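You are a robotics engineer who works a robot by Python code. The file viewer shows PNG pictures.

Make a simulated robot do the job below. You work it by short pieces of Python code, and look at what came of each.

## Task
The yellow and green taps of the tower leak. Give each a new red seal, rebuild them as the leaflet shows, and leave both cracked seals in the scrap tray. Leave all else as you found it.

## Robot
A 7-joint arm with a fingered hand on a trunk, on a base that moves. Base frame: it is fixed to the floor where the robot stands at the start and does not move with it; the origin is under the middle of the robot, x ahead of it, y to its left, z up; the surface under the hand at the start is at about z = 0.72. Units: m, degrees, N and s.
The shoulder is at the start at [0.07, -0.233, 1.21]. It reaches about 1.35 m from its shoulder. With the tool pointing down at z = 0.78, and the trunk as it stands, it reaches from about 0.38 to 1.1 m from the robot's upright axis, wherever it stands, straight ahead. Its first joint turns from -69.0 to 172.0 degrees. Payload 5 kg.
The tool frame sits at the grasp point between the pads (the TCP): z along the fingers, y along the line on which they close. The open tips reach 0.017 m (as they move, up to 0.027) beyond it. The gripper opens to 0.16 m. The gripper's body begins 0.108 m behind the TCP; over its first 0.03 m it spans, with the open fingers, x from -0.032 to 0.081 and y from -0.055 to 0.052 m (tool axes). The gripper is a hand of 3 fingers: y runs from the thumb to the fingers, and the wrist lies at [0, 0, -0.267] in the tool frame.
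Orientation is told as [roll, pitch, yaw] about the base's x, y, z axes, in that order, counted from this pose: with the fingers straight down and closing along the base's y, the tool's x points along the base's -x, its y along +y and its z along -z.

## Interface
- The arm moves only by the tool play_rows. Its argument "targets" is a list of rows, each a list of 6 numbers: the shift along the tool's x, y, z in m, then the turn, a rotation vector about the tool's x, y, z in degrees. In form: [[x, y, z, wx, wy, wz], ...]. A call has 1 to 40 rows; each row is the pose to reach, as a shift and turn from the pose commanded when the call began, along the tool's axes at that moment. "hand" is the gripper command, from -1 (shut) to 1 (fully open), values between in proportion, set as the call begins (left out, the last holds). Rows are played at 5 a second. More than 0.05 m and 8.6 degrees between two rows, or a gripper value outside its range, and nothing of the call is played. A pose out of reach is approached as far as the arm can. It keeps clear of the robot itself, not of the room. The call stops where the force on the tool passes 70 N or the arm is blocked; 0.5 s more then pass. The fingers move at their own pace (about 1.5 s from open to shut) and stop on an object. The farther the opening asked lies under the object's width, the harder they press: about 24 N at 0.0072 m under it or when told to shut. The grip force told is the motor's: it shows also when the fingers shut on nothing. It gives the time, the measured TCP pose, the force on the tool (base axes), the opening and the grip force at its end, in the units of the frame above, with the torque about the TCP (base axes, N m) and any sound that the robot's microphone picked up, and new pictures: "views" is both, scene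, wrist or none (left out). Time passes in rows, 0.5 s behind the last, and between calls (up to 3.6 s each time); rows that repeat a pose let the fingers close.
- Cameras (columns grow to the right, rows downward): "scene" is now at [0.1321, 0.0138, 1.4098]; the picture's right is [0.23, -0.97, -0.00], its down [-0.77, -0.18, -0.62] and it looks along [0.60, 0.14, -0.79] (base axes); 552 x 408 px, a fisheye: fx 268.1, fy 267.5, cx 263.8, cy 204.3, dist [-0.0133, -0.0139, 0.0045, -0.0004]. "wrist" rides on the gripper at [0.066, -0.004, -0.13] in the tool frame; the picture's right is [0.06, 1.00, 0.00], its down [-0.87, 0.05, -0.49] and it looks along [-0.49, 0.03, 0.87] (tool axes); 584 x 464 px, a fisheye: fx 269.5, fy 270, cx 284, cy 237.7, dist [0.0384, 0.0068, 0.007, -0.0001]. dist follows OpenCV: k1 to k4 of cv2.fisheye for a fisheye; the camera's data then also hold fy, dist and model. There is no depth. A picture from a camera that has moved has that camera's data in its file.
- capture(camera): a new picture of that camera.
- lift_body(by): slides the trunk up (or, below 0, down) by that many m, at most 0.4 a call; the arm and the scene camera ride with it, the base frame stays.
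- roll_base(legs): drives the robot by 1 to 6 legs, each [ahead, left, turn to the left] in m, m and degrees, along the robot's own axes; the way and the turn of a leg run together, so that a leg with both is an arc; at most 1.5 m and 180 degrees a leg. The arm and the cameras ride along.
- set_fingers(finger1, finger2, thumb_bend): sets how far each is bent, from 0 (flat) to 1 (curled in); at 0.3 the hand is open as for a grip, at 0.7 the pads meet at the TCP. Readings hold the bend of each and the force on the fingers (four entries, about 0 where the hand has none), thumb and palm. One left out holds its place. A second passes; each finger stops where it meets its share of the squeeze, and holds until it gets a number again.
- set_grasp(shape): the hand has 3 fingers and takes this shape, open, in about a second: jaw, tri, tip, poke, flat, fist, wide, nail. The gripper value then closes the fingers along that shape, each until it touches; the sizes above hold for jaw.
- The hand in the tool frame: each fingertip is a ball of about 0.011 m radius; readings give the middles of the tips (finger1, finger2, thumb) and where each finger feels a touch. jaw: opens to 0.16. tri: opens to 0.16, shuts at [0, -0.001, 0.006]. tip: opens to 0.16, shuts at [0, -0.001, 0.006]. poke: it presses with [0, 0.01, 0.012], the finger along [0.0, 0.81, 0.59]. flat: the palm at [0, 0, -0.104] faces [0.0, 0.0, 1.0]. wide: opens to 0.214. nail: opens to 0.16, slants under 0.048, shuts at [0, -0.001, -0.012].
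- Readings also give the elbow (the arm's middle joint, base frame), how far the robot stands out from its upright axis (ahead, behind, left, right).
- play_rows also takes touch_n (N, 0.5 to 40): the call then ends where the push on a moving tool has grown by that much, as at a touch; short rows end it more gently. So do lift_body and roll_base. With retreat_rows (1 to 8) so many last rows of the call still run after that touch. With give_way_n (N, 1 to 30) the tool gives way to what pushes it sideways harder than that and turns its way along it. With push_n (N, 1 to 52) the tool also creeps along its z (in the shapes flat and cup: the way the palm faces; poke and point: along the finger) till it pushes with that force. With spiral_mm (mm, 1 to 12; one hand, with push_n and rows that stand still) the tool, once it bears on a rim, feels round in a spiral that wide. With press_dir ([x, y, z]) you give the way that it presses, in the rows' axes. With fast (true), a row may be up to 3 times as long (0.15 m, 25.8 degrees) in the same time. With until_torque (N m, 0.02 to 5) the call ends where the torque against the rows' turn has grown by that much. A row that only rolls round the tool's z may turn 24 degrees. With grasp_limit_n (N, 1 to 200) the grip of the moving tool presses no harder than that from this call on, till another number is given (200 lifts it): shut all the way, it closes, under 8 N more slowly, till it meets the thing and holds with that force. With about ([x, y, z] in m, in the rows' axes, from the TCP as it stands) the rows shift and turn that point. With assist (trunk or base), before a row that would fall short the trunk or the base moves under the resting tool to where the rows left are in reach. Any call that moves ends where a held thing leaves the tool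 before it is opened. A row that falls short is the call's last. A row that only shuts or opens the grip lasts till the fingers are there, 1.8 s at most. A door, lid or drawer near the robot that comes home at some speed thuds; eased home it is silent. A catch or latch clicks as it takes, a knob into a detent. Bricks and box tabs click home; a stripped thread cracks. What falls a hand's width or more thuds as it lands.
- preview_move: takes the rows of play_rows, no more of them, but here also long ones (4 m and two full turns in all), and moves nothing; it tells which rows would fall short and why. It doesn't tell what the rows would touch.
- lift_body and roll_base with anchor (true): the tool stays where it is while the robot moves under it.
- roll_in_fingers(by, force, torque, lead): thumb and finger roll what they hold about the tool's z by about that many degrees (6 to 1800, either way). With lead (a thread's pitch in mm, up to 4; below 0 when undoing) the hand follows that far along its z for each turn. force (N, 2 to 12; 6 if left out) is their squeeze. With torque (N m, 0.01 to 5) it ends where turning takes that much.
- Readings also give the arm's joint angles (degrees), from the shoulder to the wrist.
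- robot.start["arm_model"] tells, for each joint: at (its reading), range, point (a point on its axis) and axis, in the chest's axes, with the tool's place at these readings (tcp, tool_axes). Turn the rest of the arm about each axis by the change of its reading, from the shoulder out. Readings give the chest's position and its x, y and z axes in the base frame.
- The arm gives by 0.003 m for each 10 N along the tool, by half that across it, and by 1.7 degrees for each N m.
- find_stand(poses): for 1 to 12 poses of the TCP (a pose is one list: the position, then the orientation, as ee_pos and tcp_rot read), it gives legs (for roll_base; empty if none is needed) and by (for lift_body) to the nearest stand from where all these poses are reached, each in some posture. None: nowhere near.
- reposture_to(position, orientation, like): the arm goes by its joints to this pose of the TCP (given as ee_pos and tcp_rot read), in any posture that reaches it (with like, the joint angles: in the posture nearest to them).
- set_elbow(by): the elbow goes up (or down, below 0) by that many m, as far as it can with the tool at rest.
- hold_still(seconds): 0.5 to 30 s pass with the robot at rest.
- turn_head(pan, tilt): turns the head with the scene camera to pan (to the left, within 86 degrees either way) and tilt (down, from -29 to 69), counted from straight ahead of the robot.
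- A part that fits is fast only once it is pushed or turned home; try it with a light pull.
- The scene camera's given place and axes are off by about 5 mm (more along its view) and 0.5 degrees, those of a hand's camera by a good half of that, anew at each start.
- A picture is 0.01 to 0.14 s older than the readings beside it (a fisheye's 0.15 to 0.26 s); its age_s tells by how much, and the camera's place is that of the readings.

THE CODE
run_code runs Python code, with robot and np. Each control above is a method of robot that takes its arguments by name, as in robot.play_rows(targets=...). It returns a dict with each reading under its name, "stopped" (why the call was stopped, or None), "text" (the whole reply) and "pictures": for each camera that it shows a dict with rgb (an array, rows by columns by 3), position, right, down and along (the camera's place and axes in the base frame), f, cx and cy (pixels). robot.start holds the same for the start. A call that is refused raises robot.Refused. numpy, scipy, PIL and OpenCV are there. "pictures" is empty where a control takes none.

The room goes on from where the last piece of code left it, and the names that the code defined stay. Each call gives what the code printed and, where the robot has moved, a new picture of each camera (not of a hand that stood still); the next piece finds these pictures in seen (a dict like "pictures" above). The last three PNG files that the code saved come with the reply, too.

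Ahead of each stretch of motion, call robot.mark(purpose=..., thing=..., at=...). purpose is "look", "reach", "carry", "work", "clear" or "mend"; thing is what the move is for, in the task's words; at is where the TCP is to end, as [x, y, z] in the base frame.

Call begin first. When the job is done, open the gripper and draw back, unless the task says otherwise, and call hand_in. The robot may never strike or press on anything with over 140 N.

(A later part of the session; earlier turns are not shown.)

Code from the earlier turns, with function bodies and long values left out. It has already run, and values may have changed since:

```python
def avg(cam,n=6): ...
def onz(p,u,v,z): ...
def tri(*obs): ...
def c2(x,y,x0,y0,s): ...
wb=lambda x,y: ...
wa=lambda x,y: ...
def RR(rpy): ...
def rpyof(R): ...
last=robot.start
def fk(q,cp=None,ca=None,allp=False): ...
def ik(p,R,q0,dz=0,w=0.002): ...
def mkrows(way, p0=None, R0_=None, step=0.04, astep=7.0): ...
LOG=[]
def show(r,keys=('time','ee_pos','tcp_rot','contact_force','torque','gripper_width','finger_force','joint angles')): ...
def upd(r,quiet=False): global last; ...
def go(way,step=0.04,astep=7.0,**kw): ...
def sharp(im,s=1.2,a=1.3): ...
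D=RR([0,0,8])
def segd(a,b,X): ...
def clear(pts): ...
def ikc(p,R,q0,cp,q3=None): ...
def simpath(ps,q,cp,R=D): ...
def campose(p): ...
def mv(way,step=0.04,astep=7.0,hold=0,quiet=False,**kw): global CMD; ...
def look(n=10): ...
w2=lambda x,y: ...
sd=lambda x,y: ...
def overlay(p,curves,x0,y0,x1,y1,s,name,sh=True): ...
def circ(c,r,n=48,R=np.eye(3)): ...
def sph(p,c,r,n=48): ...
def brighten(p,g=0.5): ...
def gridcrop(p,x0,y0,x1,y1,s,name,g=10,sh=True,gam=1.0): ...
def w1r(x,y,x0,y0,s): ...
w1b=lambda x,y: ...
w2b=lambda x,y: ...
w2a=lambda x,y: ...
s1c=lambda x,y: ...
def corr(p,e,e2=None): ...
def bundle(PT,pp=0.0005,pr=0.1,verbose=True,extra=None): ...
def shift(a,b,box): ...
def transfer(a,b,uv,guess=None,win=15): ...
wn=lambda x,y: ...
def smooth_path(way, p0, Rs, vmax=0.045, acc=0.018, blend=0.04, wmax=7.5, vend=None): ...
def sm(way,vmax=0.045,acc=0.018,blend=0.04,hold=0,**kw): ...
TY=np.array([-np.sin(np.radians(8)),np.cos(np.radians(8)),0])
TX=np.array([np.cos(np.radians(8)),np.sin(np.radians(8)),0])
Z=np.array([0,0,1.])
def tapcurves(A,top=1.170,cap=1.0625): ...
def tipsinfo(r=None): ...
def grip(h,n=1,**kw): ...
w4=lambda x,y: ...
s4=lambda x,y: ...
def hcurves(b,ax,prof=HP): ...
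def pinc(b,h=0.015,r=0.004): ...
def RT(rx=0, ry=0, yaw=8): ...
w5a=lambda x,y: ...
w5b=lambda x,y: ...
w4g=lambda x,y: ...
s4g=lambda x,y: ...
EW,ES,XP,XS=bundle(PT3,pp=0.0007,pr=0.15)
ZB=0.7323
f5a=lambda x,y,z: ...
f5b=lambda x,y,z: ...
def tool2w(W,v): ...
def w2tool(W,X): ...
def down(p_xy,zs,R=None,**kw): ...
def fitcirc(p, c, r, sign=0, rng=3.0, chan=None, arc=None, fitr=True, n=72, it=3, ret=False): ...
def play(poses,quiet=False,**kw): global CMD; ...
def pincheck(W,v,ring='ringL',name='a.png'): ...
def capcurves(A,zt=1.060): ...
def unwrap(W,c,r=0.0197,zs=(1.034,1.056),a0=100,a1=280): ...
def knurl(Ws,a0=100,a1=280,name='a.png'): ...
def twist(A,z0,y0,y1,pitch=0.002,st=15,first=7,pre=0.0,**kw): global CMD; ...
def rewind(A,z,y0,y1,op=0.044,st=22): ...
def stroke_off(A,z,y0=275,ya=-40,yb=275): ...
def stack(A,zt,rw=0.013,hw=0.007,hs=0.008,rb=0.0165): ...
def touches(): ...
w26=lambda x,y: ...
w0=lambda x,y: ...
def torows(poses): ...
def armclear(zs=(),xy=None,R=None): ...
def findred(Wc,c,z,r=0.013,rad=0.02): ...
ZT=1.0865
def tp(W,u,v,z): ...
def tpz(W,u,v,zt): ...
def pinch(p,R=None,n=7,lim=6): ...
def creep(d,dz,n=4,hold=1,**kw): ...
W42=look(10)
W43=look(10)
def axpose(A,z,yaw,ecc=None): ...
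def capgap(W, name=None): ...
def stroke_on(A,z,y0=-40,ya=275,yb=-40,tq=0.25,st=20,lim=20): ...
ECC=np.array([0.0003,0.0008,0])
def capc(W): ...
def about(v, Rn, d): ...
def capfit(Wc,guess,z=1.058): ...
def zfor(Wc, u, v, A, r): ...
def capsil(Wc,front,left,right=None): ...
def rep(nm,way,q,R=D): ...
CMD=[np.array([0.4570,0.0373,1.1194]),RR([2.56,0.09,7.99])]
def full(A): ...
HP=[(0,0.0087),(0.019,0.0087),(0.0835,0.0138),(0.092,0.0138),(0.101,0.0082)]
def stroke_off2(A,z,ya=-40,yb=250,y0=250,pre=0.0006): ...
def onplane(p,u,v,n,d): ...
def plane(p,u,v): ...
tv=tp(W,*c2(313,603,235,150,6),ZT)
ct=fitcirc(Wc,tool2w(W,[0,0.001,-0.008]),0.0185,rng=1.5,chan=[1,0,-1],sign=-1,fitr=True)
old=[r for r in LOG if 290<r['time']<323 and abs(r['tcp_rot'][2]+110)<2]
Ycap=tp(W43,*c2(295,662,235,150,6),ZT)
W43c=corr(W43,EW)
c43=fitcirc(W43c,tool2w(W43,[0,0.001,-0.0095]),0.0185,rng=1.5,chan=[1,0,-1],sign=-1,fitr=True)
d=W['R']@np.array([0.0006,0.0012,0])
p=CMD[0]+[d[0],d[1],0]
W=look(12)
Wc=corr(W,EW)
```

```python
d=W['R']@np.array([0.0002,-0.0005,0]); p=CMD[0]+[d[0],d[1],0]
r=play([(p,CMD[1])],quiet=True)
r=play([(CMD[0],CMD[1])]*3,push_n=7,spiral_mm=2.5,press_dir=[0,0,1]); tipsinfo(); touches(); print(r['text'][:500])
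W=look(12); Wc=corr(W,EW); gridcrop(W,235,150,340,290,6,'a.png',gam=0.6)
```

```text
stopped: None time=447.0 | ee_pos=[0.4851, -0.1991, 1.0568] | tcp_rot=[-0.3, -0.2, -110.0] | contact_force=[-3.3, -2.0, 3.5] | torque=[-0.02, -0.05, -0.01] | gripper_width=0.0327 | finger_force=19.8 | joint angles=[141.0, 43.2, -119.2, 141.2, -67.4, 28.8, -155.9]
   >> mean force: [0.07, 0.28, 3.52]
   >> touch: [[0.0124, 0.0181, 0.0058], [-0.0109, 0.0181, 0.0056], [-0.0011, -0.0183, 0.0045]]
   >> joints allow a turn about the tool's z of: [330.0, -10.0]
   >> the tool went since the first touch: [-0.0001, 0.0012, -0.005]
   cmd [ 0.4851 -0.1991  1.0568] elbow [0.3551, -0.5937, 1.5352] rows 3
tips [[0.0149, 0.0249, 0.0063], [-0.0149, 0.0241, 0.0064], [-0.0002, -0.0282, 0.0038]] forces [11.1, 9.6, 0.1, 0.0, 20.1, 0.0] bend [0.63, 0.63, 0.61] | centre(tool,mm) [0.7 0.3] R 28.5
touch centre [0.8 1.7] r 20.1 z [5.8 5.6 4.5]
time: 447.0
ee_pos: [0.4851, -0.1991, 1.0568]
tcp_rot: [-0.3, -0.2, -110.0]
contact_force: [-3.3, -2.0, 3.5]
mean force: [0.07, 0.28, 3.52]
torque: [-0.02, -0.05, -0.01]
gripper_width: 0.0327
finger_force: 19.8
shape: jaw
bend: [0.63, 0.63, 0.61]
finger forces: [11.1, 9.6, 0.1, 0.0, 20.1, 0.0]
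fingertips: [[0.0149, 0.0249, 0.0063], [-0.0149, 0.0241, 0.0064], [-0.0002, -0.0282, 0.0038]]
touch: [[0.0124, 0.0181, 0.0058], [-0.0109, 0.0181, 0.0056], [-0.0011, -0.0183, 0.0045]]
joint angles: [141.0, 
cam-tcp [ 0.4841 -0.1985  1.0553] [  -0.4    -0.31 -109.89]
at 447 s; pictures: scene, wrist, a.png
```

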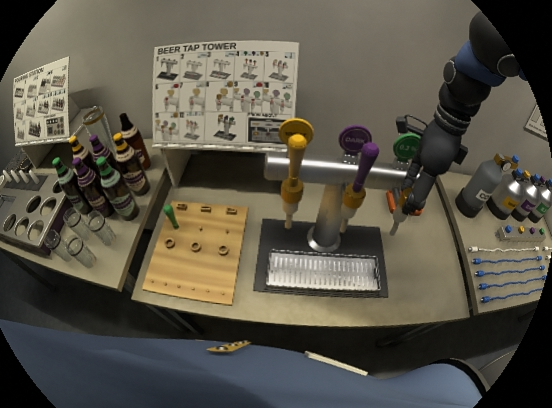

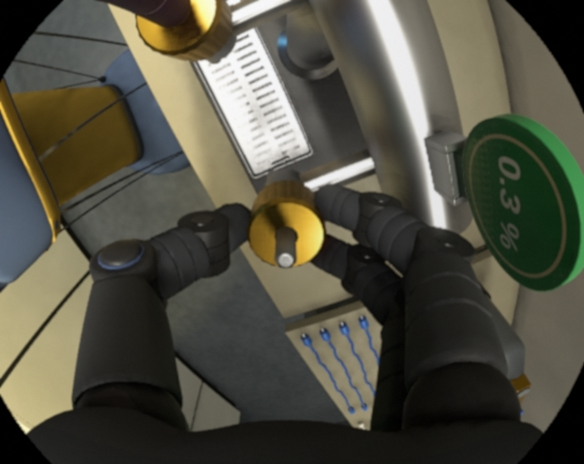

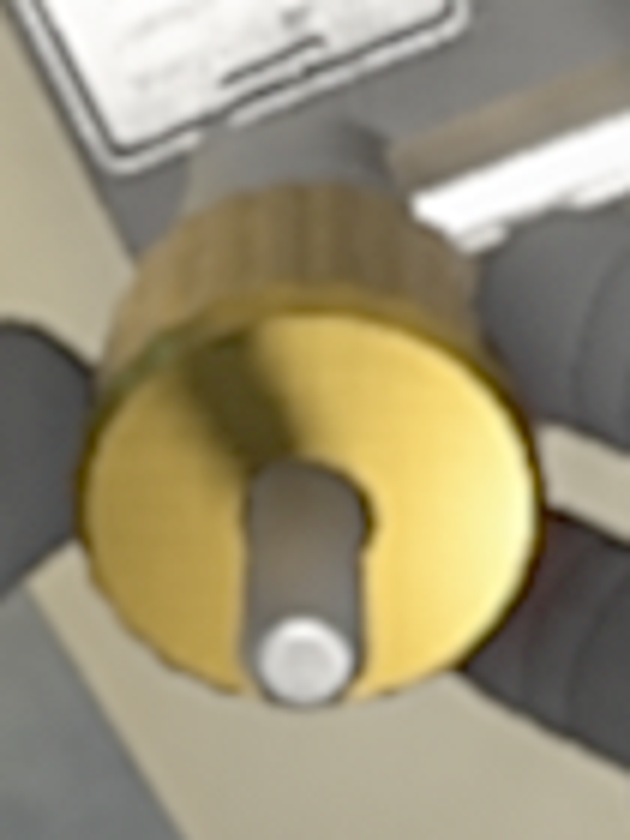

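```python
CMD=[np.array([0.4851,-0.1991,1.0568]),RT(0,0,250)]
AGs=np.r_[(CMD[0]+CMD[1]@ECC)[:2],0]+[-0.0004,-0.0002,0]; print(AGs)
robot.mark(purpose="work",thing="brass cap of the green tap",at=[AGs[0],AGs[1],1.051])
r=twist(AGs,1.0568,250,-40,pitch=0.0015,st=18,first=6,pre=0.0,until_torque=0.25); tipsinfo(); touches()
```

```text
[ 0.4856 -0.1993  0.    ]
stopped: None time=450.8 | ee_pos=[0.4868, -0.1998, 1.0562] | tcp_rot=[-0.1, 0.2, -39.7] | contact_force=[-1.8, 2.4, 4.0] | torque=[0.06, -0.03, 0.03] | gripper_width=0.0328 | finger_force=19.4 | joint angles=[139.5, 44.1, -117.6, 141.2, -68.7, 28.4, 133.6]
   >> touch: [[0.0119, 0.0184, 0.0064], [-0.011, 0.0176, 0.0062], [-0.0015, -0.0182, 0.0042]]
   >> joints allow a turn about the tool's z of: [40.0, -300.0]
   cmd [ 0.4853 -0.2001  1.0556] elbow [0.36, -0.5983, 1.5247] rows 17
tips [[0.0149, 0.0249, 0.0063], [-0.0149, 0.0241, 0.0064], [-0.0002, -0.0282, 0.0038]] forces [13.0, 9.0, 0.0, 0.1, 18.3, 0.1] bend [0.63, 0.63, 0.61] | centre(tool,mm) [0.7 0.3] R 28.5
touch centre [1.  1.6] r 20.0 z [6.4 6.2 4.2]
at 451 s; pictures: scene, wrist
```

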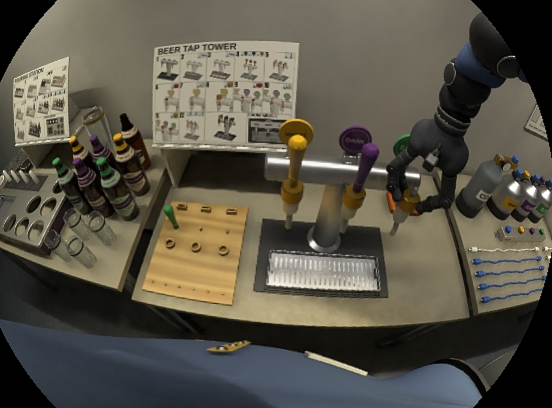

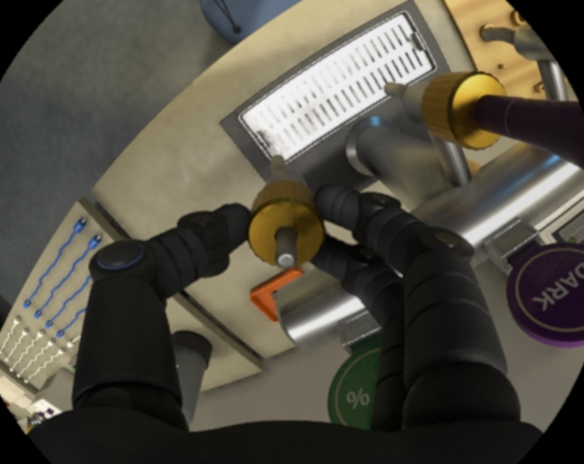

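```python
AGs=AGs+[-0.0002,0.0002,0]
r=stroke_on(AGs,1.0550,y0=-40,ya=250,yb=-40)
if not r['stopped']: r=stroke_on(AGs,1.0538,y0=-40,ya=250,yb=-40)
tipsinfo()
W=look(10); Wc=corr(W,EW); gridcrop(W,235,150,340,290,6,'a.png',gam=0.6)
```

```text
tips [[0.0144, 0.0243, 0.0059], [-0.0149, 0.0242, 0.0064], [0.0001, -0.0287, 0.0039]] forces [6.4, 4.5, 0.1, 0.0, 10.1, 0.0] bend [0.63, 0.63, 0.61] | centre(tool,mm) [-0.2 -0.2] R 28.5
stopped: None time=461.2 | ee_pos=[0.4856, -0.2005, 1.052] | tcp_rot=[0.1, 0.5, -39.9] | contact_force=[4.3, 4.2, 2.1] | torque=[0.08, -0.11, 0.05] | gripper_width=0.0319 | finger_force=19.4 | joint angles=[138.6, 44.4, -117.2, 141.6, -68.9, 27.5, 134.1]
   >> touch: [[0.0105, 0.0186, 0.006], [-0.0123, 0.0172, 0.0058], [0.0014, -0.0189, 0.0042]]
   >> joints allow a turn about the tool's z of: [40.0, -300.0]
   cmd [ 0.4851 -0.1999  1.0533] elbow [0.3645, -0.6034, 1.5224] rows 16
tips [[0.015, 0.0265, 0.006], [-0.0154, 0.0255, 0.0065], [0.0005, -0.0291, 0.0046]] forces [7.0, 5.7, 0.0, 0.0, 13.8, 0.0] bend [0.62, 0.63, 0.61] | centre(tool,mm) [0.6 0.6] R 29.7
stopped: None time=471.6 | ee_pos=[0.4859, -0.2002, 1.0506] | tcp_rot=[-0.2, 0.1, -40.0] | contact_force=[-0.1, 1.7, 0.7] | torque=[0.03, -0.06, 0.0] | gripper_width=0.0329 | finger_force=19.8 | joint angles=[137.7, 44.2, -116.7, 141.6, -69.6, 27.2, 134.1]
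   >> touch: [[0.0115, 0.0187, 0.0053], [-0.0101, 0.019, 0.006], [0.0013, -0.0191, 0.0043]]
   >> joints allow a turn about the tool's z of: [30.0, -300.0]
   cmd [ 0.4851 -0.1999  1.0521] elbow [0.3695, -0.6015, 1.5208] rows 16
tips [[0.015, 0.0265, 0.006], [-0.0154, 0.0255, 0.0065], [0.0009, -0.0287, 0.0035]] forces [11.8, 9.3, 0.1, 0.0, 18.1, 0.1] bend [0.62, 0.63, 0.61] | centre(tool,mm) [0.6 0.8] R 29.5
cam-tcp [ 0.4858 -0.2004  1.0487] [ -0.33   0.11 -40.01]
at 472 s; pictures: scene, wrist, a.png
```

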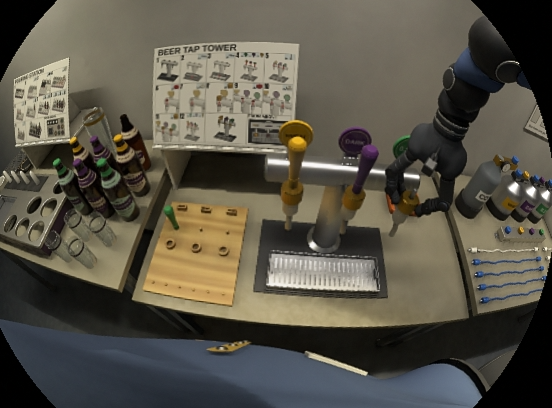

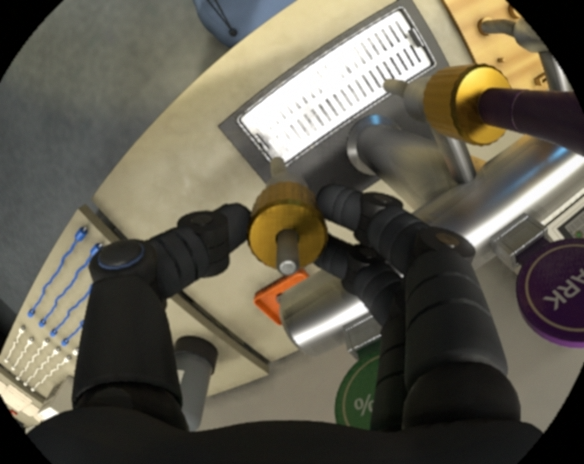

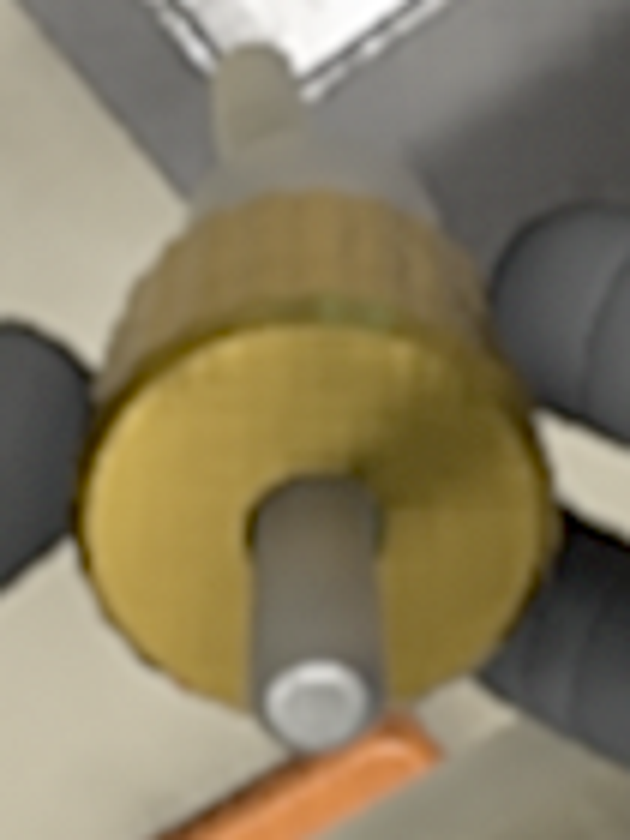

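```python
for r in LOG:
    if 'ee_pos' in r and 192<r['time']<242:
        print(r['time'],r['ee_pos'],r['tcp_rot'],r['finger_force'],r['contact_force'],r['torque'],(r['stopped'] or '')[:150],r.get('heard'))
```

```text
195.5 [0.4555, 0.0362, 1.1247] [-0.1, -0.1, -84.7] 19.7 [-0.1, -0.1, -1.7] [0.03, -0.04, -0.02]  None
198.0 [0.4548, 0.0404, 1.0889] [-0.1, -0.2, -85.0] 20.3 [-1.4, 0.2, -0.8] [-0.03, -0.03, 0.04]  None
200.6 [0.4532, 0.0382, 1.058] [-0.1, -0.2, -85.0] 20.2 [1.3, -1.2, -1.1] [-0.01, 0.01, 0.02] stopped in row 11: the force on the tool changed by as much as was asked; the commanded pose now lies on the row's line, as far along as the tool got None
202.6 [0.4542, 0.0387, 1.0547] [-0.1, -0.2, -85.0] 19.3 [0.3, 1.5, -1.8] [-0.02, -0.02, 0.0] stopped in row 7: the force on the tool changed by as much as was asked; the commanded pose now lies on the row's line, as far along as the tool got None
206.7 [0.4549, 0.0374, 1.0537] [0.3, 0.1, -40.1] 20.1 [3.6, 1.7, -0.6] [0.0, -0.02, -0.02]  None
210.7 [0.4541, 0.0379, 1.054] [-0.1, 0.1, -84.8] 0.2 [-0.7, -0.4, -0.7] [0.0, 0.01, -0.01]  None
212.2 [0.4537, 0.0377, 1.0535] [-0.2, 0.1, -85.1] 19.9 [-1.7, 0.0, -0.4] [-0.01, -0.03, 0.06]  None
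216.0 [0.4534, 0.0386, 1.0519] [0.0, -0.1, -40.2] 19.9 [-3.2, -2.7, 0.2] [-0.03, -0.01, 0.05]  None
220.8 [0.4537, 0.0397, 1.0532] [0.1, -0.1, -84.9] 0.1 [-0.2, 0.3, 0.3] [0.0, 0.01, 0.01]  None
222.2 [0.4525, 0.0393, 1.0528] [0.0, -0.1, -85.2] 20.0 [-2.3, 0.2, -0.1] [0.0, 0.0, -0.06]  None
225.9 [0.4549, 0.0386, 1.052] [-0.1, 0.2, -40.0] 20.4 [-5.2, 0.6, 0.4] [0.09, 0.0, 0.04]  None
231.5 [0.4537, 0.0387, 1.0527] [0.0, 0.1, -85.1] 0.1 [-0.4, -0.7, -0.8] [-0.02, -0.03, -0.01]  None
233.2 [0.4534, 0.0382, 1.0523] [-0.1, 0.1, -85.3] 23.7 [-1.1, 0.0, 0.3] [0.03, -0.02, 0.05]  None
236.2 [0.4549, 0.0397, 1.0515] [-0.1, -0.1, 128.6] 23.8 [0.3, 1.8, -1.4] [0.01, 0.02, -0.03] stopped in row 12: the torque grew by the amount asked; the commanded pose is now the measured one None
237.2 [0.455, 0.0398, 1.0515] [0.0, -0.2, 123.1] 24.1 [1.1, 1.1, 0.3] [0.0, -0.03, 0.16] stopped in row 3: the torque grew by the amount asked; the commanded pose is now the measured one None
237.8 [0.455, 0.0397, 1.0515] [0.0, -0.2, 123.0] 24.3 [-0.2, 2.1, 0.6] [-0.03, -0.01, 0.15]  None
239.1 [0.455, 0.0392, 1.0515] [-0.1, -0.2, 122.8] 0.1 [-0.3, -0.5, -0.2] [0.0, -0.01, -0.04]  None
at 472 s; pictures: none, as the robot has not moved
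```

```python
AGs=AGs+[0.0002,0.0003,0]; z=1.0535
r=rewind(AGs,z,-40,250)
r=play([axpose(AGs,z,250)]*3,hand=-1,grasp_limit_n=30,quiet=True); tipsinfo()
ys=[244]+list(np.arange(226,80,-18))+[70,60]+list(np.arange(53,-41,-6))
r=play([axpose(AGs,z-0.0004+0.0015*(y-250)/360,y) for y in ys],until_torque=0.33); tipsinfo(); print(r['text'][-300:])
```

```text
tips [[0.015, 0.0247, 0.0059], [-0.0149, 0.0232, 0.006], [-0.0003, -0.0289, 0.0037]] forces [8.6, 7.8, 0.0, 0.0, 15.5, 0.0] bend [0.63, 0.64, 0.61] | centre(tool,mm) [ 1.3 -0.4] R 28.6
stopped: stopped in row 16: the torque grew by the amount asked; the commanded pose is now the measured one time=480.7 | ee_pos=[0.4865, -0.1975, 1.0498] | tcp_rot=[0.3, 0.2, 43.4] | contact_force=[0.4, 2.0, 1.2] | torque=[-0.02, -0.08, 0.16] | gripper_width=0.0313 | finger_force=23.8 | joint angles=[138.3, 43.8, -117.4, 141.3, -68.8, 27.3, 50.9]
   >> touch: [[0.0112, 0.0184, 0.0057], [-0.0109, 0.0155, 0.0053], [0.0007, -0.0206, 0.0043]]
   >> joints allow a turn about the tool's z of: [120.0, -220.0]
   >> stopped in row 16: the torque grew by the amount asked; the commanded pose is now the measured one
   cmd [ 0.4863 -0.1984  1.0525] elbow [0.3691, -0.5988, 1.5223] rows 28
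tips [[0.0152, 0.0238, 0.0059], [-0.0149, 0.0232, 0.006], [-0.0007, -0.0275, 0.0043]] forces [14.0, 11.4, 0.0, 0.0, 21.9, 0.1] bend [0.63, 0.64, 0.61] | centre(tool,mm) [0.6 0.2] R 27.7
 -0.0]
stands out: [0.554, 0.28, 0.28, 0.698]
chest position: [0.0052, -0.0048, 1.2173]
chest axes: [[1.0, -0.0001, -0.0032], [0.0001, 1.0, 0.0038], [0.0032, -0.0038, 1.0]]
head pan, tilt: [13.2, 51.8]
stopped in row 16: the torque grew by the amount asked; the commanded pose is now the measured one
at 481 s; pictures: scene, wrist
```

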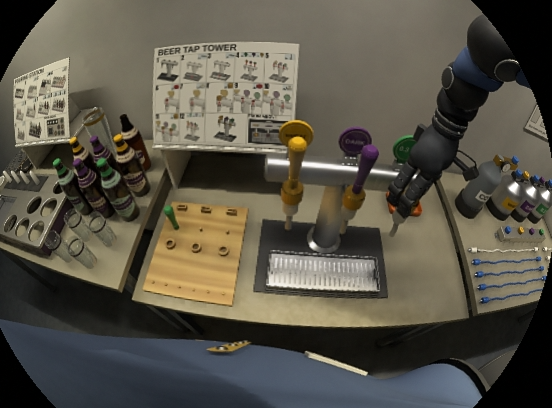

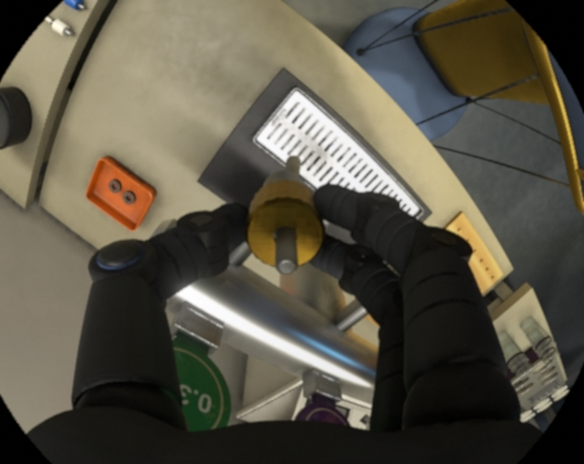

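```python
CMD=[np.array(last['ee_pos']),RR(last['tcp_rot'])]
r=upd(robot.play_rows(targets=[[0,0,0,0,0,a] for a in np.arange(2,25,2).tolist()],until_torque=0.26))
p,R=campose(avg('wrist',1)); print(p,rpyof(R))
```

```text
stopped: stopped in row 5: the torque grew by the amount asked; the commanded pose is now the measured one time=482.7 | ee_pos=[0.4866, -0.1976, 1.0497] | tcp_rot=[0.4, 0.4, 36.2] | contact_force=[1.0, 2.0, 1.0] | torque=[-0.03, 0.0, 0.26] | gripper_width=0.0313 | finger_force=24.2 | joint angles=[137.9, 43.9, -116.9, 141.3, -69.2, 27.4, 58.0]
   >> touch: [[0.0107, 0.0182, 0.0058], [-0.0106, 0.016, 0.0058], [0.0002, -0.0209, 0.0033]]
   >> joints allow a turn about the tool's z of: [110.0, -230.0]
   >> stopped in row 5: the torque grew by the amount asked; the commanded pose is now the measured one
[ 0.487  -0.1978  1.0496] [ 0.1944  0.3519 36.1064]
at 483 s; pictures: scene, wrist
```

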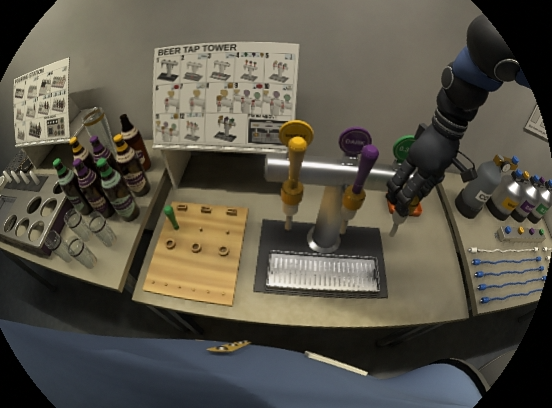

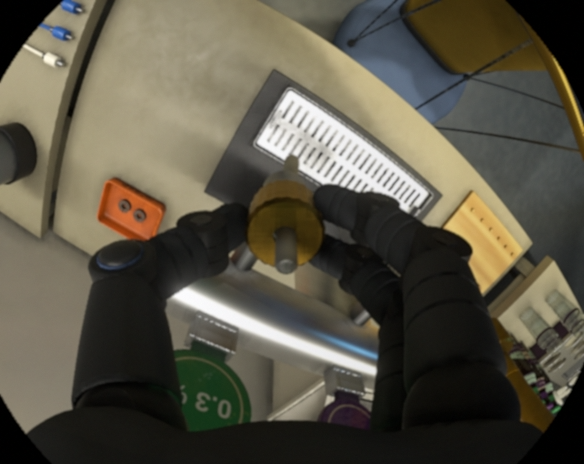

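```python
CMD=[np.array([0.4866,-0.1976,1.0497]),RR([0.33,0.38,36.16])]
p0=CMD[0].copy(); b0=np.array([p0[0],p0[1],0])
robot.mark(purpose="clear",thing="brass cap of the green tap",at=[p0[0],p0[1],1.12])
r=play([(p0,CMD[1])]*2,hand=0.054/0.08-1,quiet=True); print(r['gripper_width'],r['torque'],r.get('touch'))
WG=look(8)
h=np.array([0.4968,0.3885,0])
robot.mark(purpose="reach",thing="green handle",at=[h[0],h[1],0.79])
r=sm([(b0+1.10*Z,RT(0,0,32),0.02),(b0+1.222*Z,RT(0,0,16),0.04),(np.array([0.488,0.16,1.222]),D,0.07),(h+0.98*Z,D,0.07),(h+0.872*Z,D)],vmax=0.047,acc=0.013,hold=1)
W=look(12); Wc=corr(W,EW); gridcrop(W,235,140,345,280,7,'a.png',gam=0.6)
S=avg('scene',10); Sc=corr(S,ES); gridcrop(S,140,170,210,250,10,'b.png',gam=0.7)
```

```text
0.0534 [0.03, 0.01, 0.0] None
cam-tcp [ 0.4875 -0.1987  1.0496] [ 0.27  0.37 35.78]
stopped: None time=490.2 | ee_pos=[0.4999, 0.387, 0.8707] | tcp_rot=[-0.3, 0.0, 7.6] | contact_force=[-0.2, 0.1, -0.6] | torque=[-0.03, -0.04, 0.02] | gripper_width=0.0534 | finger_force=0.0 | joint angles=[118.5, -22.0, -112.7, 96.4, -53.9, 22.4, 112.6]
   >> joints allow a turn about the tool's z of: [70.0, -20.0]
   cmd [0.4968 0.3885 0.872 ] elbow [0.5224, 0.0105, 1.4457] rows 26
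cam-tcp [0.5009 0.3861 0.8708] [-0.25 -0.15  7.58]
at 490 s; pictures: scene, wrist, a.png, b.png
```

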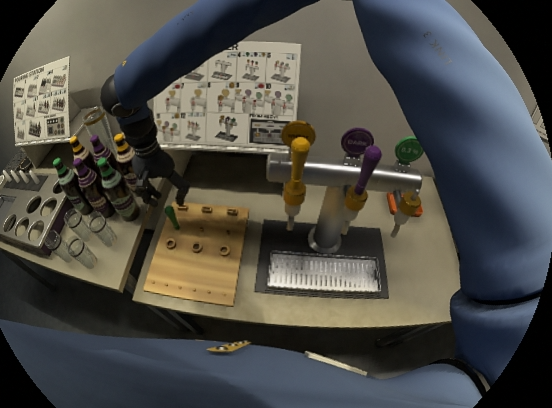

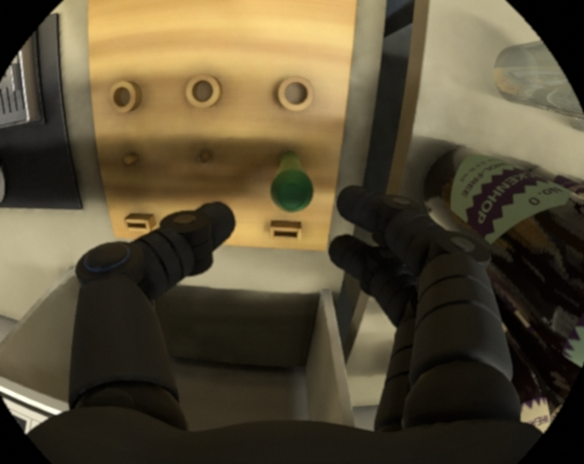

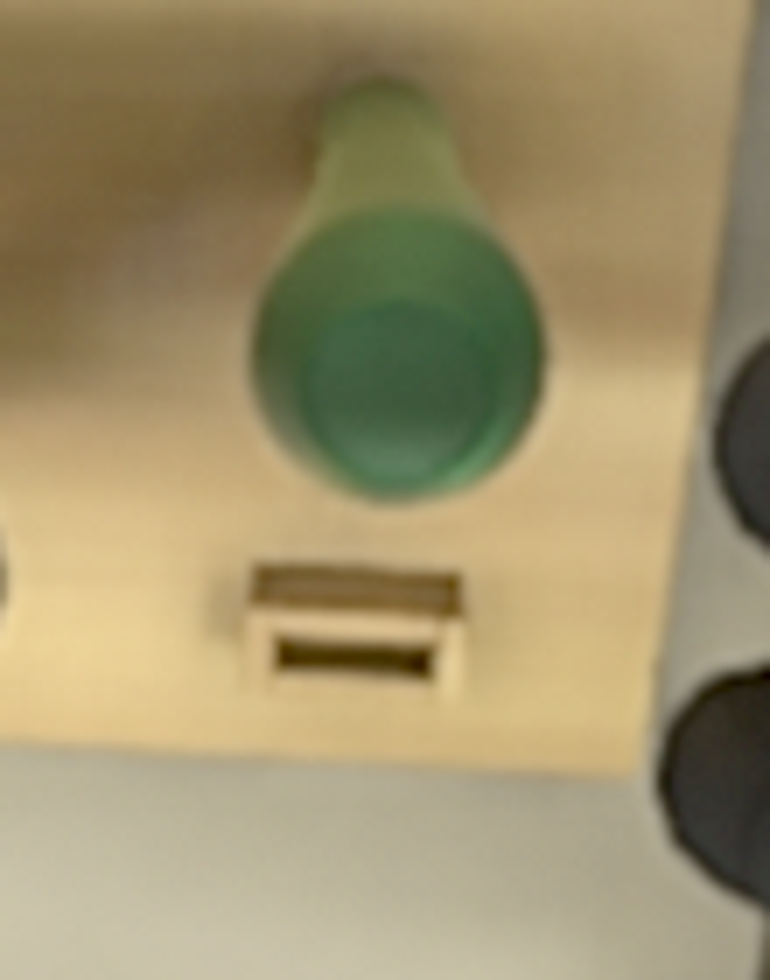

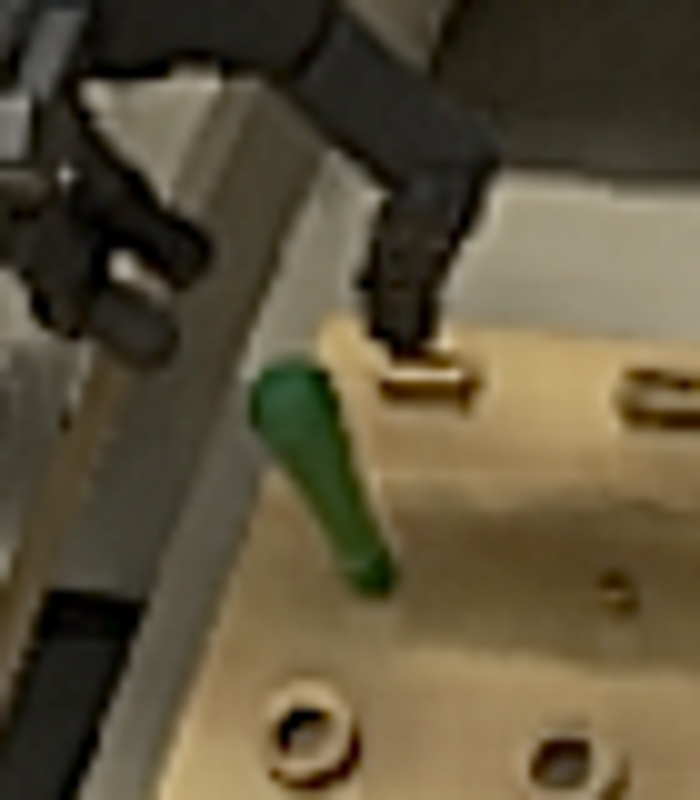

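```python
CMD=[np.array([0.5000,0.3872,0.8712]),RR([-0.27,-0.05,7.6])]
tpc=fitcirc(Wc,onz(Wc,*c2(397,392,235,140,7),ZB+0.101),0.009,rng=1.2,fitr=True); print('top',tpc,w2tool(W,tpc[0])*1000)
hd=fitcirc(Wc,[tpc[0][0],tpc[0][1],ZB+0.089],0.0148,rng=1.5,chan=[1,-1,0],sign=1,arc=[(50,130),(230,310)],fitr=True); print('head',hd)
bt=fitcirc(Wc,onz(Wc,*c2(380,130,235,140,7),ZB),0.0087,rng=2,chan=[1,-1,0],sign=1,arc=[(110,250)],fitr=False); print('bottom',bt,w2tool(W,bt[0])*1000)
overlay(Wc,[circ(tpc[0],tpc[1]),circ(hd[0],hd[1]),circ(bt[0],0.0087)],235,140,345,240,7,'a.png')
mid=bt[0]+(tpc[0]-bt[0])*0.52; print('mid',mid,w2tool(W,mid)*1000)
p=CMD[0]+(mid-W['tcp'])-D@np.array([0.0,0.002,0]); print(p)
r=down(p,[0.866,0.852,0.834,0.816,0.802,0.794,0.7905,0.790,0.790],R=D)
W=look(12); Wc=corr(W,EW); gridcrop(W,240,150,350,310,6,'b.png',gam=0.6)
```

```text
top (array([0.497 , 0.39  , 0.8333]), np.float64(0.009435088208836769), np.float64(0.2508775916333347)) [ 3.4885  4.5199 37.4308]
head (array([0.4979, 0.3905, 0.8213]), np.float64(0.014708992104347592), np.float64(0.19855965350101465))
bottom (array([0.4954, 0.3902, 0.7323]), 0.0087, np.float64(0.12931611673702734)) [  5.2916   5.374  138.4236]
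mid [0.4962 0.3901 0.7848] [ 4.354   4.9299 85.9074]
[0.4956 0.3892 0.7853]
stopped: None time=492.1 | ee_pos=[0.497, 0.3895, 0.7906] | tcp_rot=[0.2, 0.0, 8.2] | contact_force=[-0.1, -0.5, 0.1] | torque=[-0.02, -0.01, 0.0] | gripper_width=0.0534 | finger_force=0.1 | joint angles=[105.6, -21.8, -111.8, 93.6, -61.4, 12.5, 107.7]
   >> joints allow a turn about the tool's z of: [70.0, -280.0]
   cmd [0.4956 0.3892 0.79  ] elbow [0.565, 0.007, 1.3405] rows 9
cam-tcp [0.4962 0.3893 0.7889] [ 0.14 -0.03  8.11]
at 492 s; pictures: scene, wrist, a.png, b.png
```

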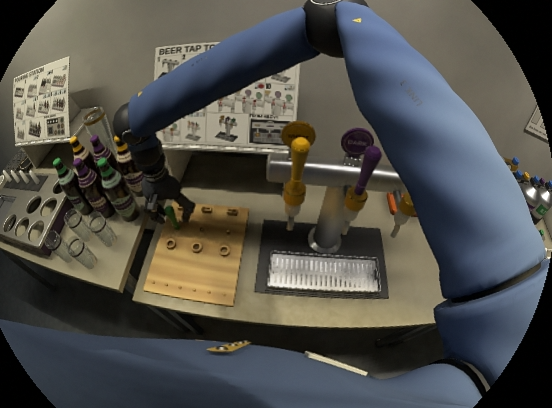

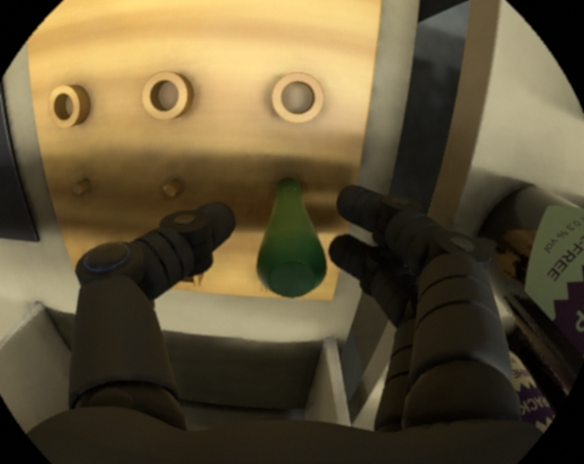

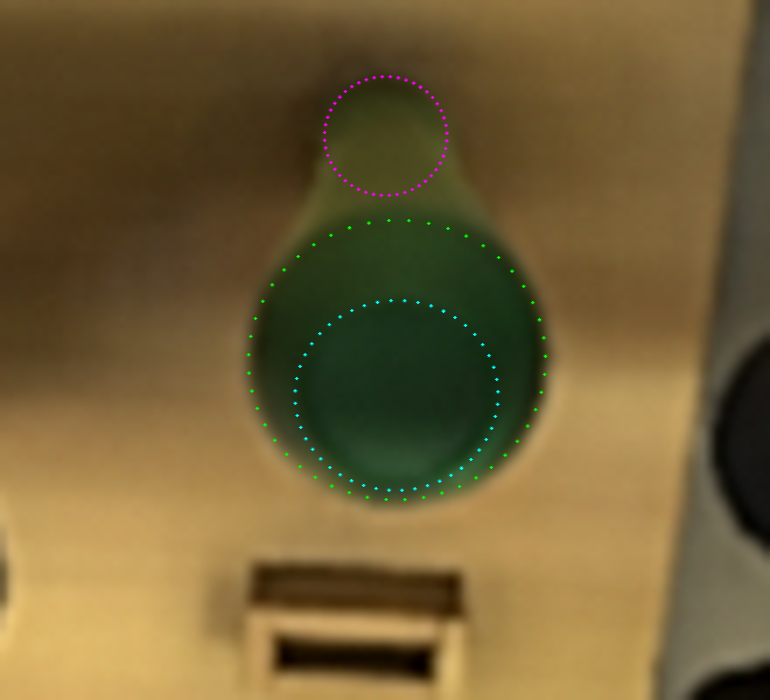

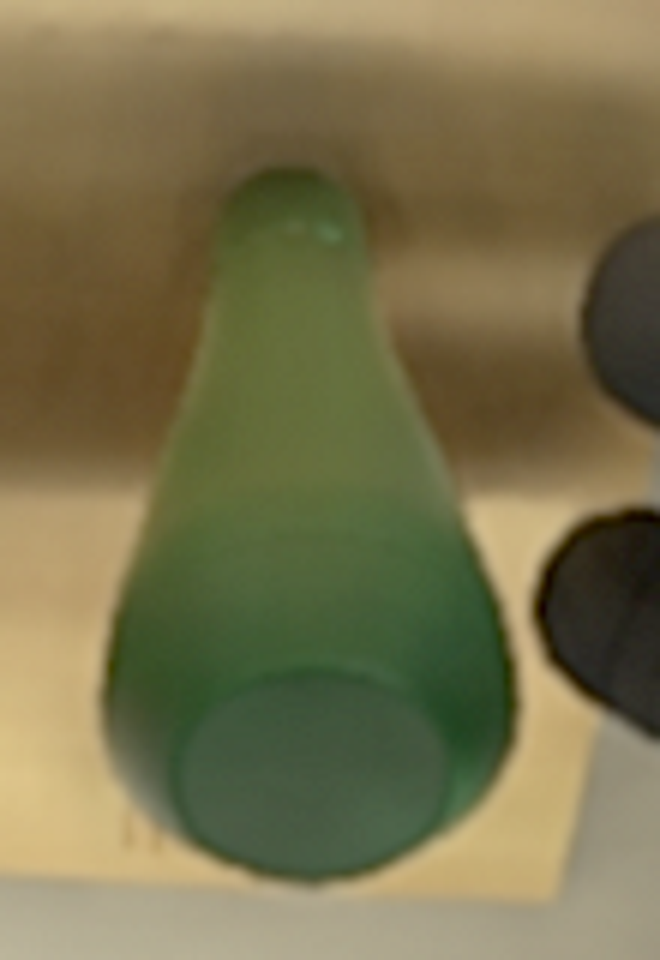

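```python
t_=tp(W,*c2(315,772,240,150,6),ZB+0.101); b_=w2tool(W,fitcirc(Wc,tool2w(W,[0,0.002,0.057]),0.0087,rng=2,chan=[1,-1,0],sign=1,arc=[(110,250)],fitr=False)[0]); print(t_*1000,b_*1000)
m=b_+(t_-b_)*0.52; d=D@np.array([m[0]-0.0,m[1]-0.003,0]); print(m*1000,d*1000)
d=np.clip(d,-0.0015,0.0015)*0.7
r=play([(CMD[0]+d-0.0005*Z,D)]*5,hand=-1,grasp_limit_n=24); tipsinfo(); touches()
```

```text
[  0.6094   3.1497 -44.3459] [ 1.5035  2.8267 57.0012]
[1.0386 2.9946 4.3007] [-1.0277 -0.1498  0.    ]
stopped: None time=494.8 | ee_pos=[0.4964, 0.3896, 0.7894] | tcp_rot=[0.2, 0.0, 8.2] | contact_force=[-0.1, 0.6, -0.2] | torque=[0.03, 0.01, 0.01] | gripper_width=0.0112 | finger_force=16.9 | joint angles=[105.6, -21.8, -111.7, 93.8, -61.4, 12.4, 107.9]
   >> mean force: [0.08, -0.05, 0.19]
   >> touch: [[0.0101, 0.0104, 0.0063], [-0.0078, 0.0075, 0.0048], [0.0012, -0.0089, 0.0038]]
   >> joints allow a turn about the tool's z of: [70.0, -280.0]
   cmd [0.4949 0.3891 0.7895] elbow [0.5634, 0.0078, 1.34] rows 5
tips [[0.0143, 0.0158, 0.0068], [-0.0149, 0.0125, 0.0058], [0.0, -0.018, 0.0035]] forces [8.4, 7.1, 0.0, 0.1, 15.0, 0.0] bend [0.67, 0.7, 0.66] | centre(tool,mm) [1.1 1.4] R 19.5
touch centre [2.2 2.3] r 11.3 z [6.3 4.8 3.8]
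at 495 s; pictures: scene, wrist
```

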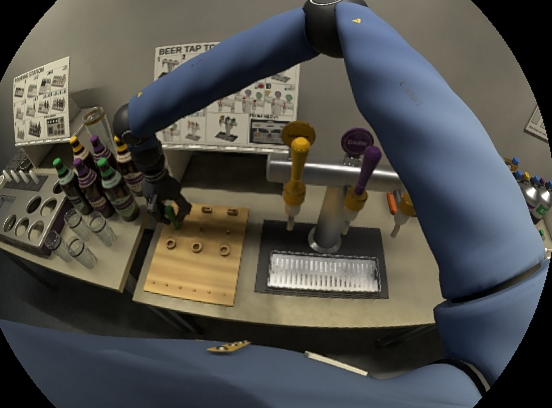

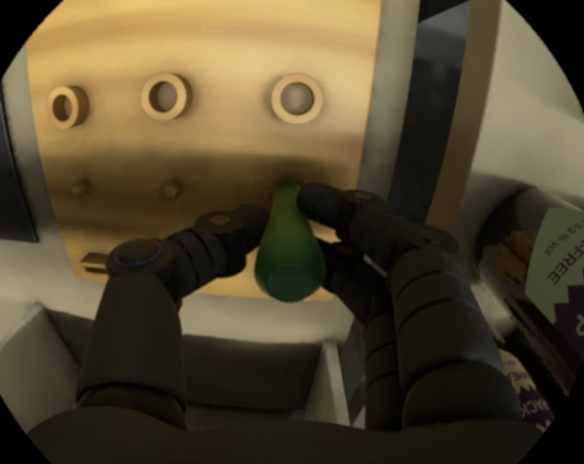

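```python
p0=CMD[0].copy(); b0=np.array([p0[0],p0[1],0]); g=np.array([0.4858,-0.1998,0])
robot.mark(purpose="carry",thing="green handle",at=[g[0],g[1],1.121])
ps=[(p0+dz*Z,D) for dz in (0.003,0.009,0.017,0.026)]
ps+=smooth_path([(b0+0.97*Z,D,0.07),(np.array([0.488,0.16,1.252]),D,0.07),(g+1.256*Z,D,0.04),(g+1.178*Z,D)],ps[-1][0],D,vmax=0.047,acc=0.013); ps+=[ps[-1]]
r=play(ps); tipsinfo(); touches()
W=look(16); Wc=corr(W,EW); gridcrop(W,240,130,360,310,6,'a.png',gam=0.55)
S=avg('scene',10); Sc=corr(S,ES); gridcrop(S,380,110,480,230,8,'b.png',gam=0.7)
```

```text
stopped: None time=501.7 | ee_pos=[0.4876, -0.2021, 1.1768] | tcp_rot=[0.1, 0.0, 8.3] | contact_force=[0.2, 0.1, -0.6] | torque=[0.04, 0.0, 0.01] | gripper_width=0.0122 | finger_force=16.9 | joint angles=[150.0, 43.7, -115.0, 135.4, -73.4, 42.4, 80.3]
   >> touch: [[0.0103, 0.0087, 0.005], [-0.0075, 0.0072, 0.0047], [0.0011, -0.0099, 0.0029]]
   >> joints allow a turn about the tool's z of: [90.0, -250.0]
   cmd [ 0.4858 -0.1998  1.178 ] elbow [0.2997, -0.5965, 1.5809] rows 30
tips [[0.0148, 0.015, 0.0054], [-0.0147, 0.0101, 0.005], [0.0004, -0.0192, 0.0041]] forces [11.5, 9.1, 0.0, 0.1, 14.9, 0.0] bend [0.68, 0.7, 0.66] | centre(tool,mm) [2.1 0.2] R 19.5
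touch centre [2.  1.2] r 11.2 z [5.  4.7 2.9]
cam-tcp [ 0.4872 -0.2004  1.1769] [0.04 0.01 8.07]
at 502 s; pictures: scene, wrist, a.png, b.png
```

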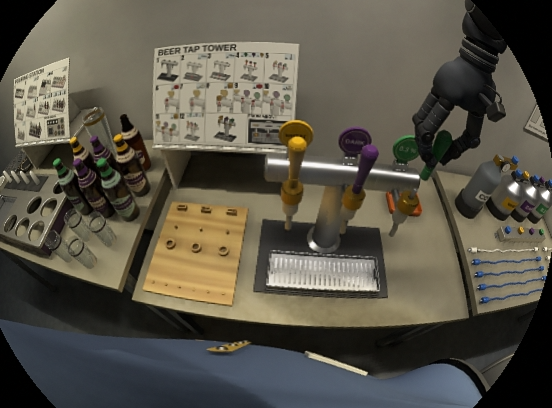

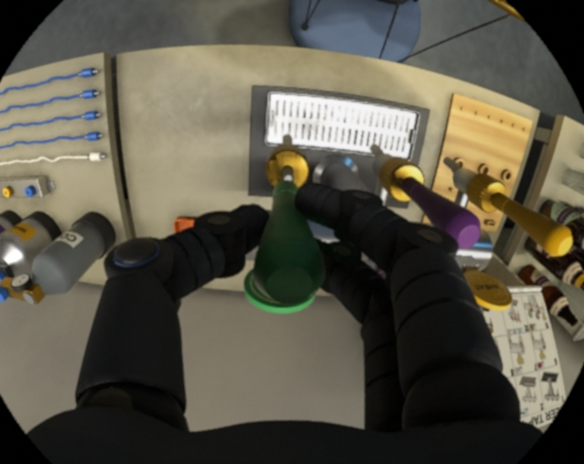

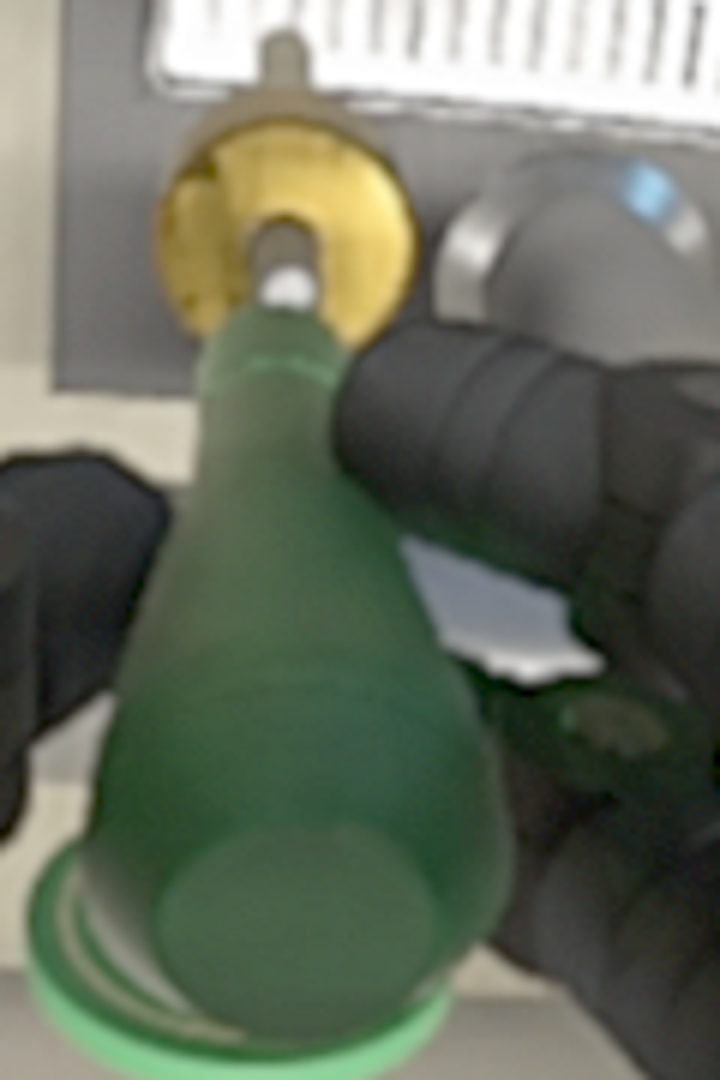

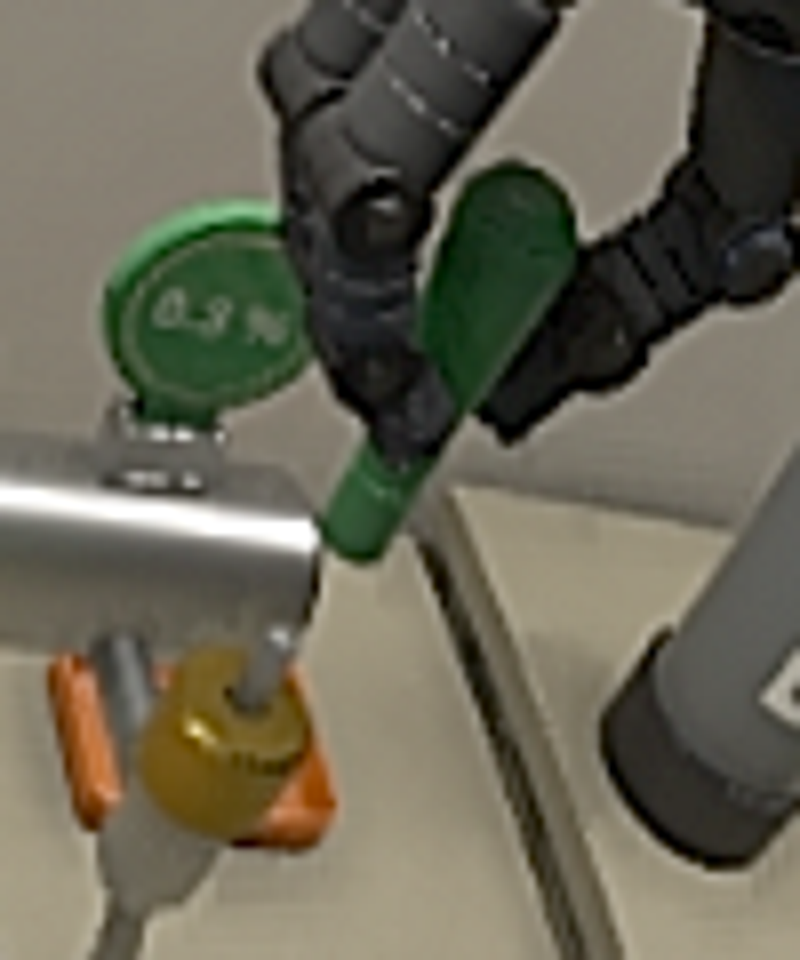

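```python
top=tpz(W,*c2(298,930,240,130,6),-0.0445); print('top',top*1000)
cb=fitcirc(Wc,tool2w(W,[0,0.001,0.0565]),0.0087,arc=[(115,245)],fitr=False,chan=[1,-1,0],sign=1); print(cb); vb=w2tool(W,cb[0]); print('bottom',vb*1000)
ax=tool2w(W,top)-tool2w(W,vb); print('len',np.linalg.norm(ax),'lean TX,TY deg',np.degrees(ax@TX/0.101),np.degrees(ax@TY/0.101))
tv=tp(W,*c2(288,290,240,130,6),ZT); print('tip',tv*1000,tool2w(W,tv))
cc=fitcirc(Wc,[0.487,-0.198,1.060],0.0186,arc=[(50,310)],fitr=True,chan=[1,0,-1],sign=-1); print(cc,w2tool(W,cc[0])*1000)
overlay(Wc,hcurves(tool2w(W,vb),ax,HP)+[circ(cc[0],cc[1]),circ(tool2w(W,tv),0.004,16)],240,130,360,310,6,'a.png')
overlay(Sc,hcurves(tool2w(W,vb),ax,HP)+[circ(cc[0],cc[1]),circ(tool2w(W,tv),0.004,16)],380,110,480,230,8,'b.png')
```

```text
top [ -2.5089   2.2788 -44.4988]
(array([ 0.4871, -0.1991,  1.1204]), 0.0087, np.float64(0.1930092483661036))
bottom [-0.0928  1.2108 56.5001]
len 0.10103343880789084 lean TX,TY deg 1.376341400683894 0.5692634193900062
tip [-0.1504  3.1035 90.3974] [ 0.4869 -0.1972  1.0865]
(array([ 0.4883, -0.1973,  1.06  ]), np.float64(0.019464395639197905), np.float64(0.2618960725897066)) [ -1.5537   2.8165 116.8971]
at 502 s; pictures: a.png, b.png
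```

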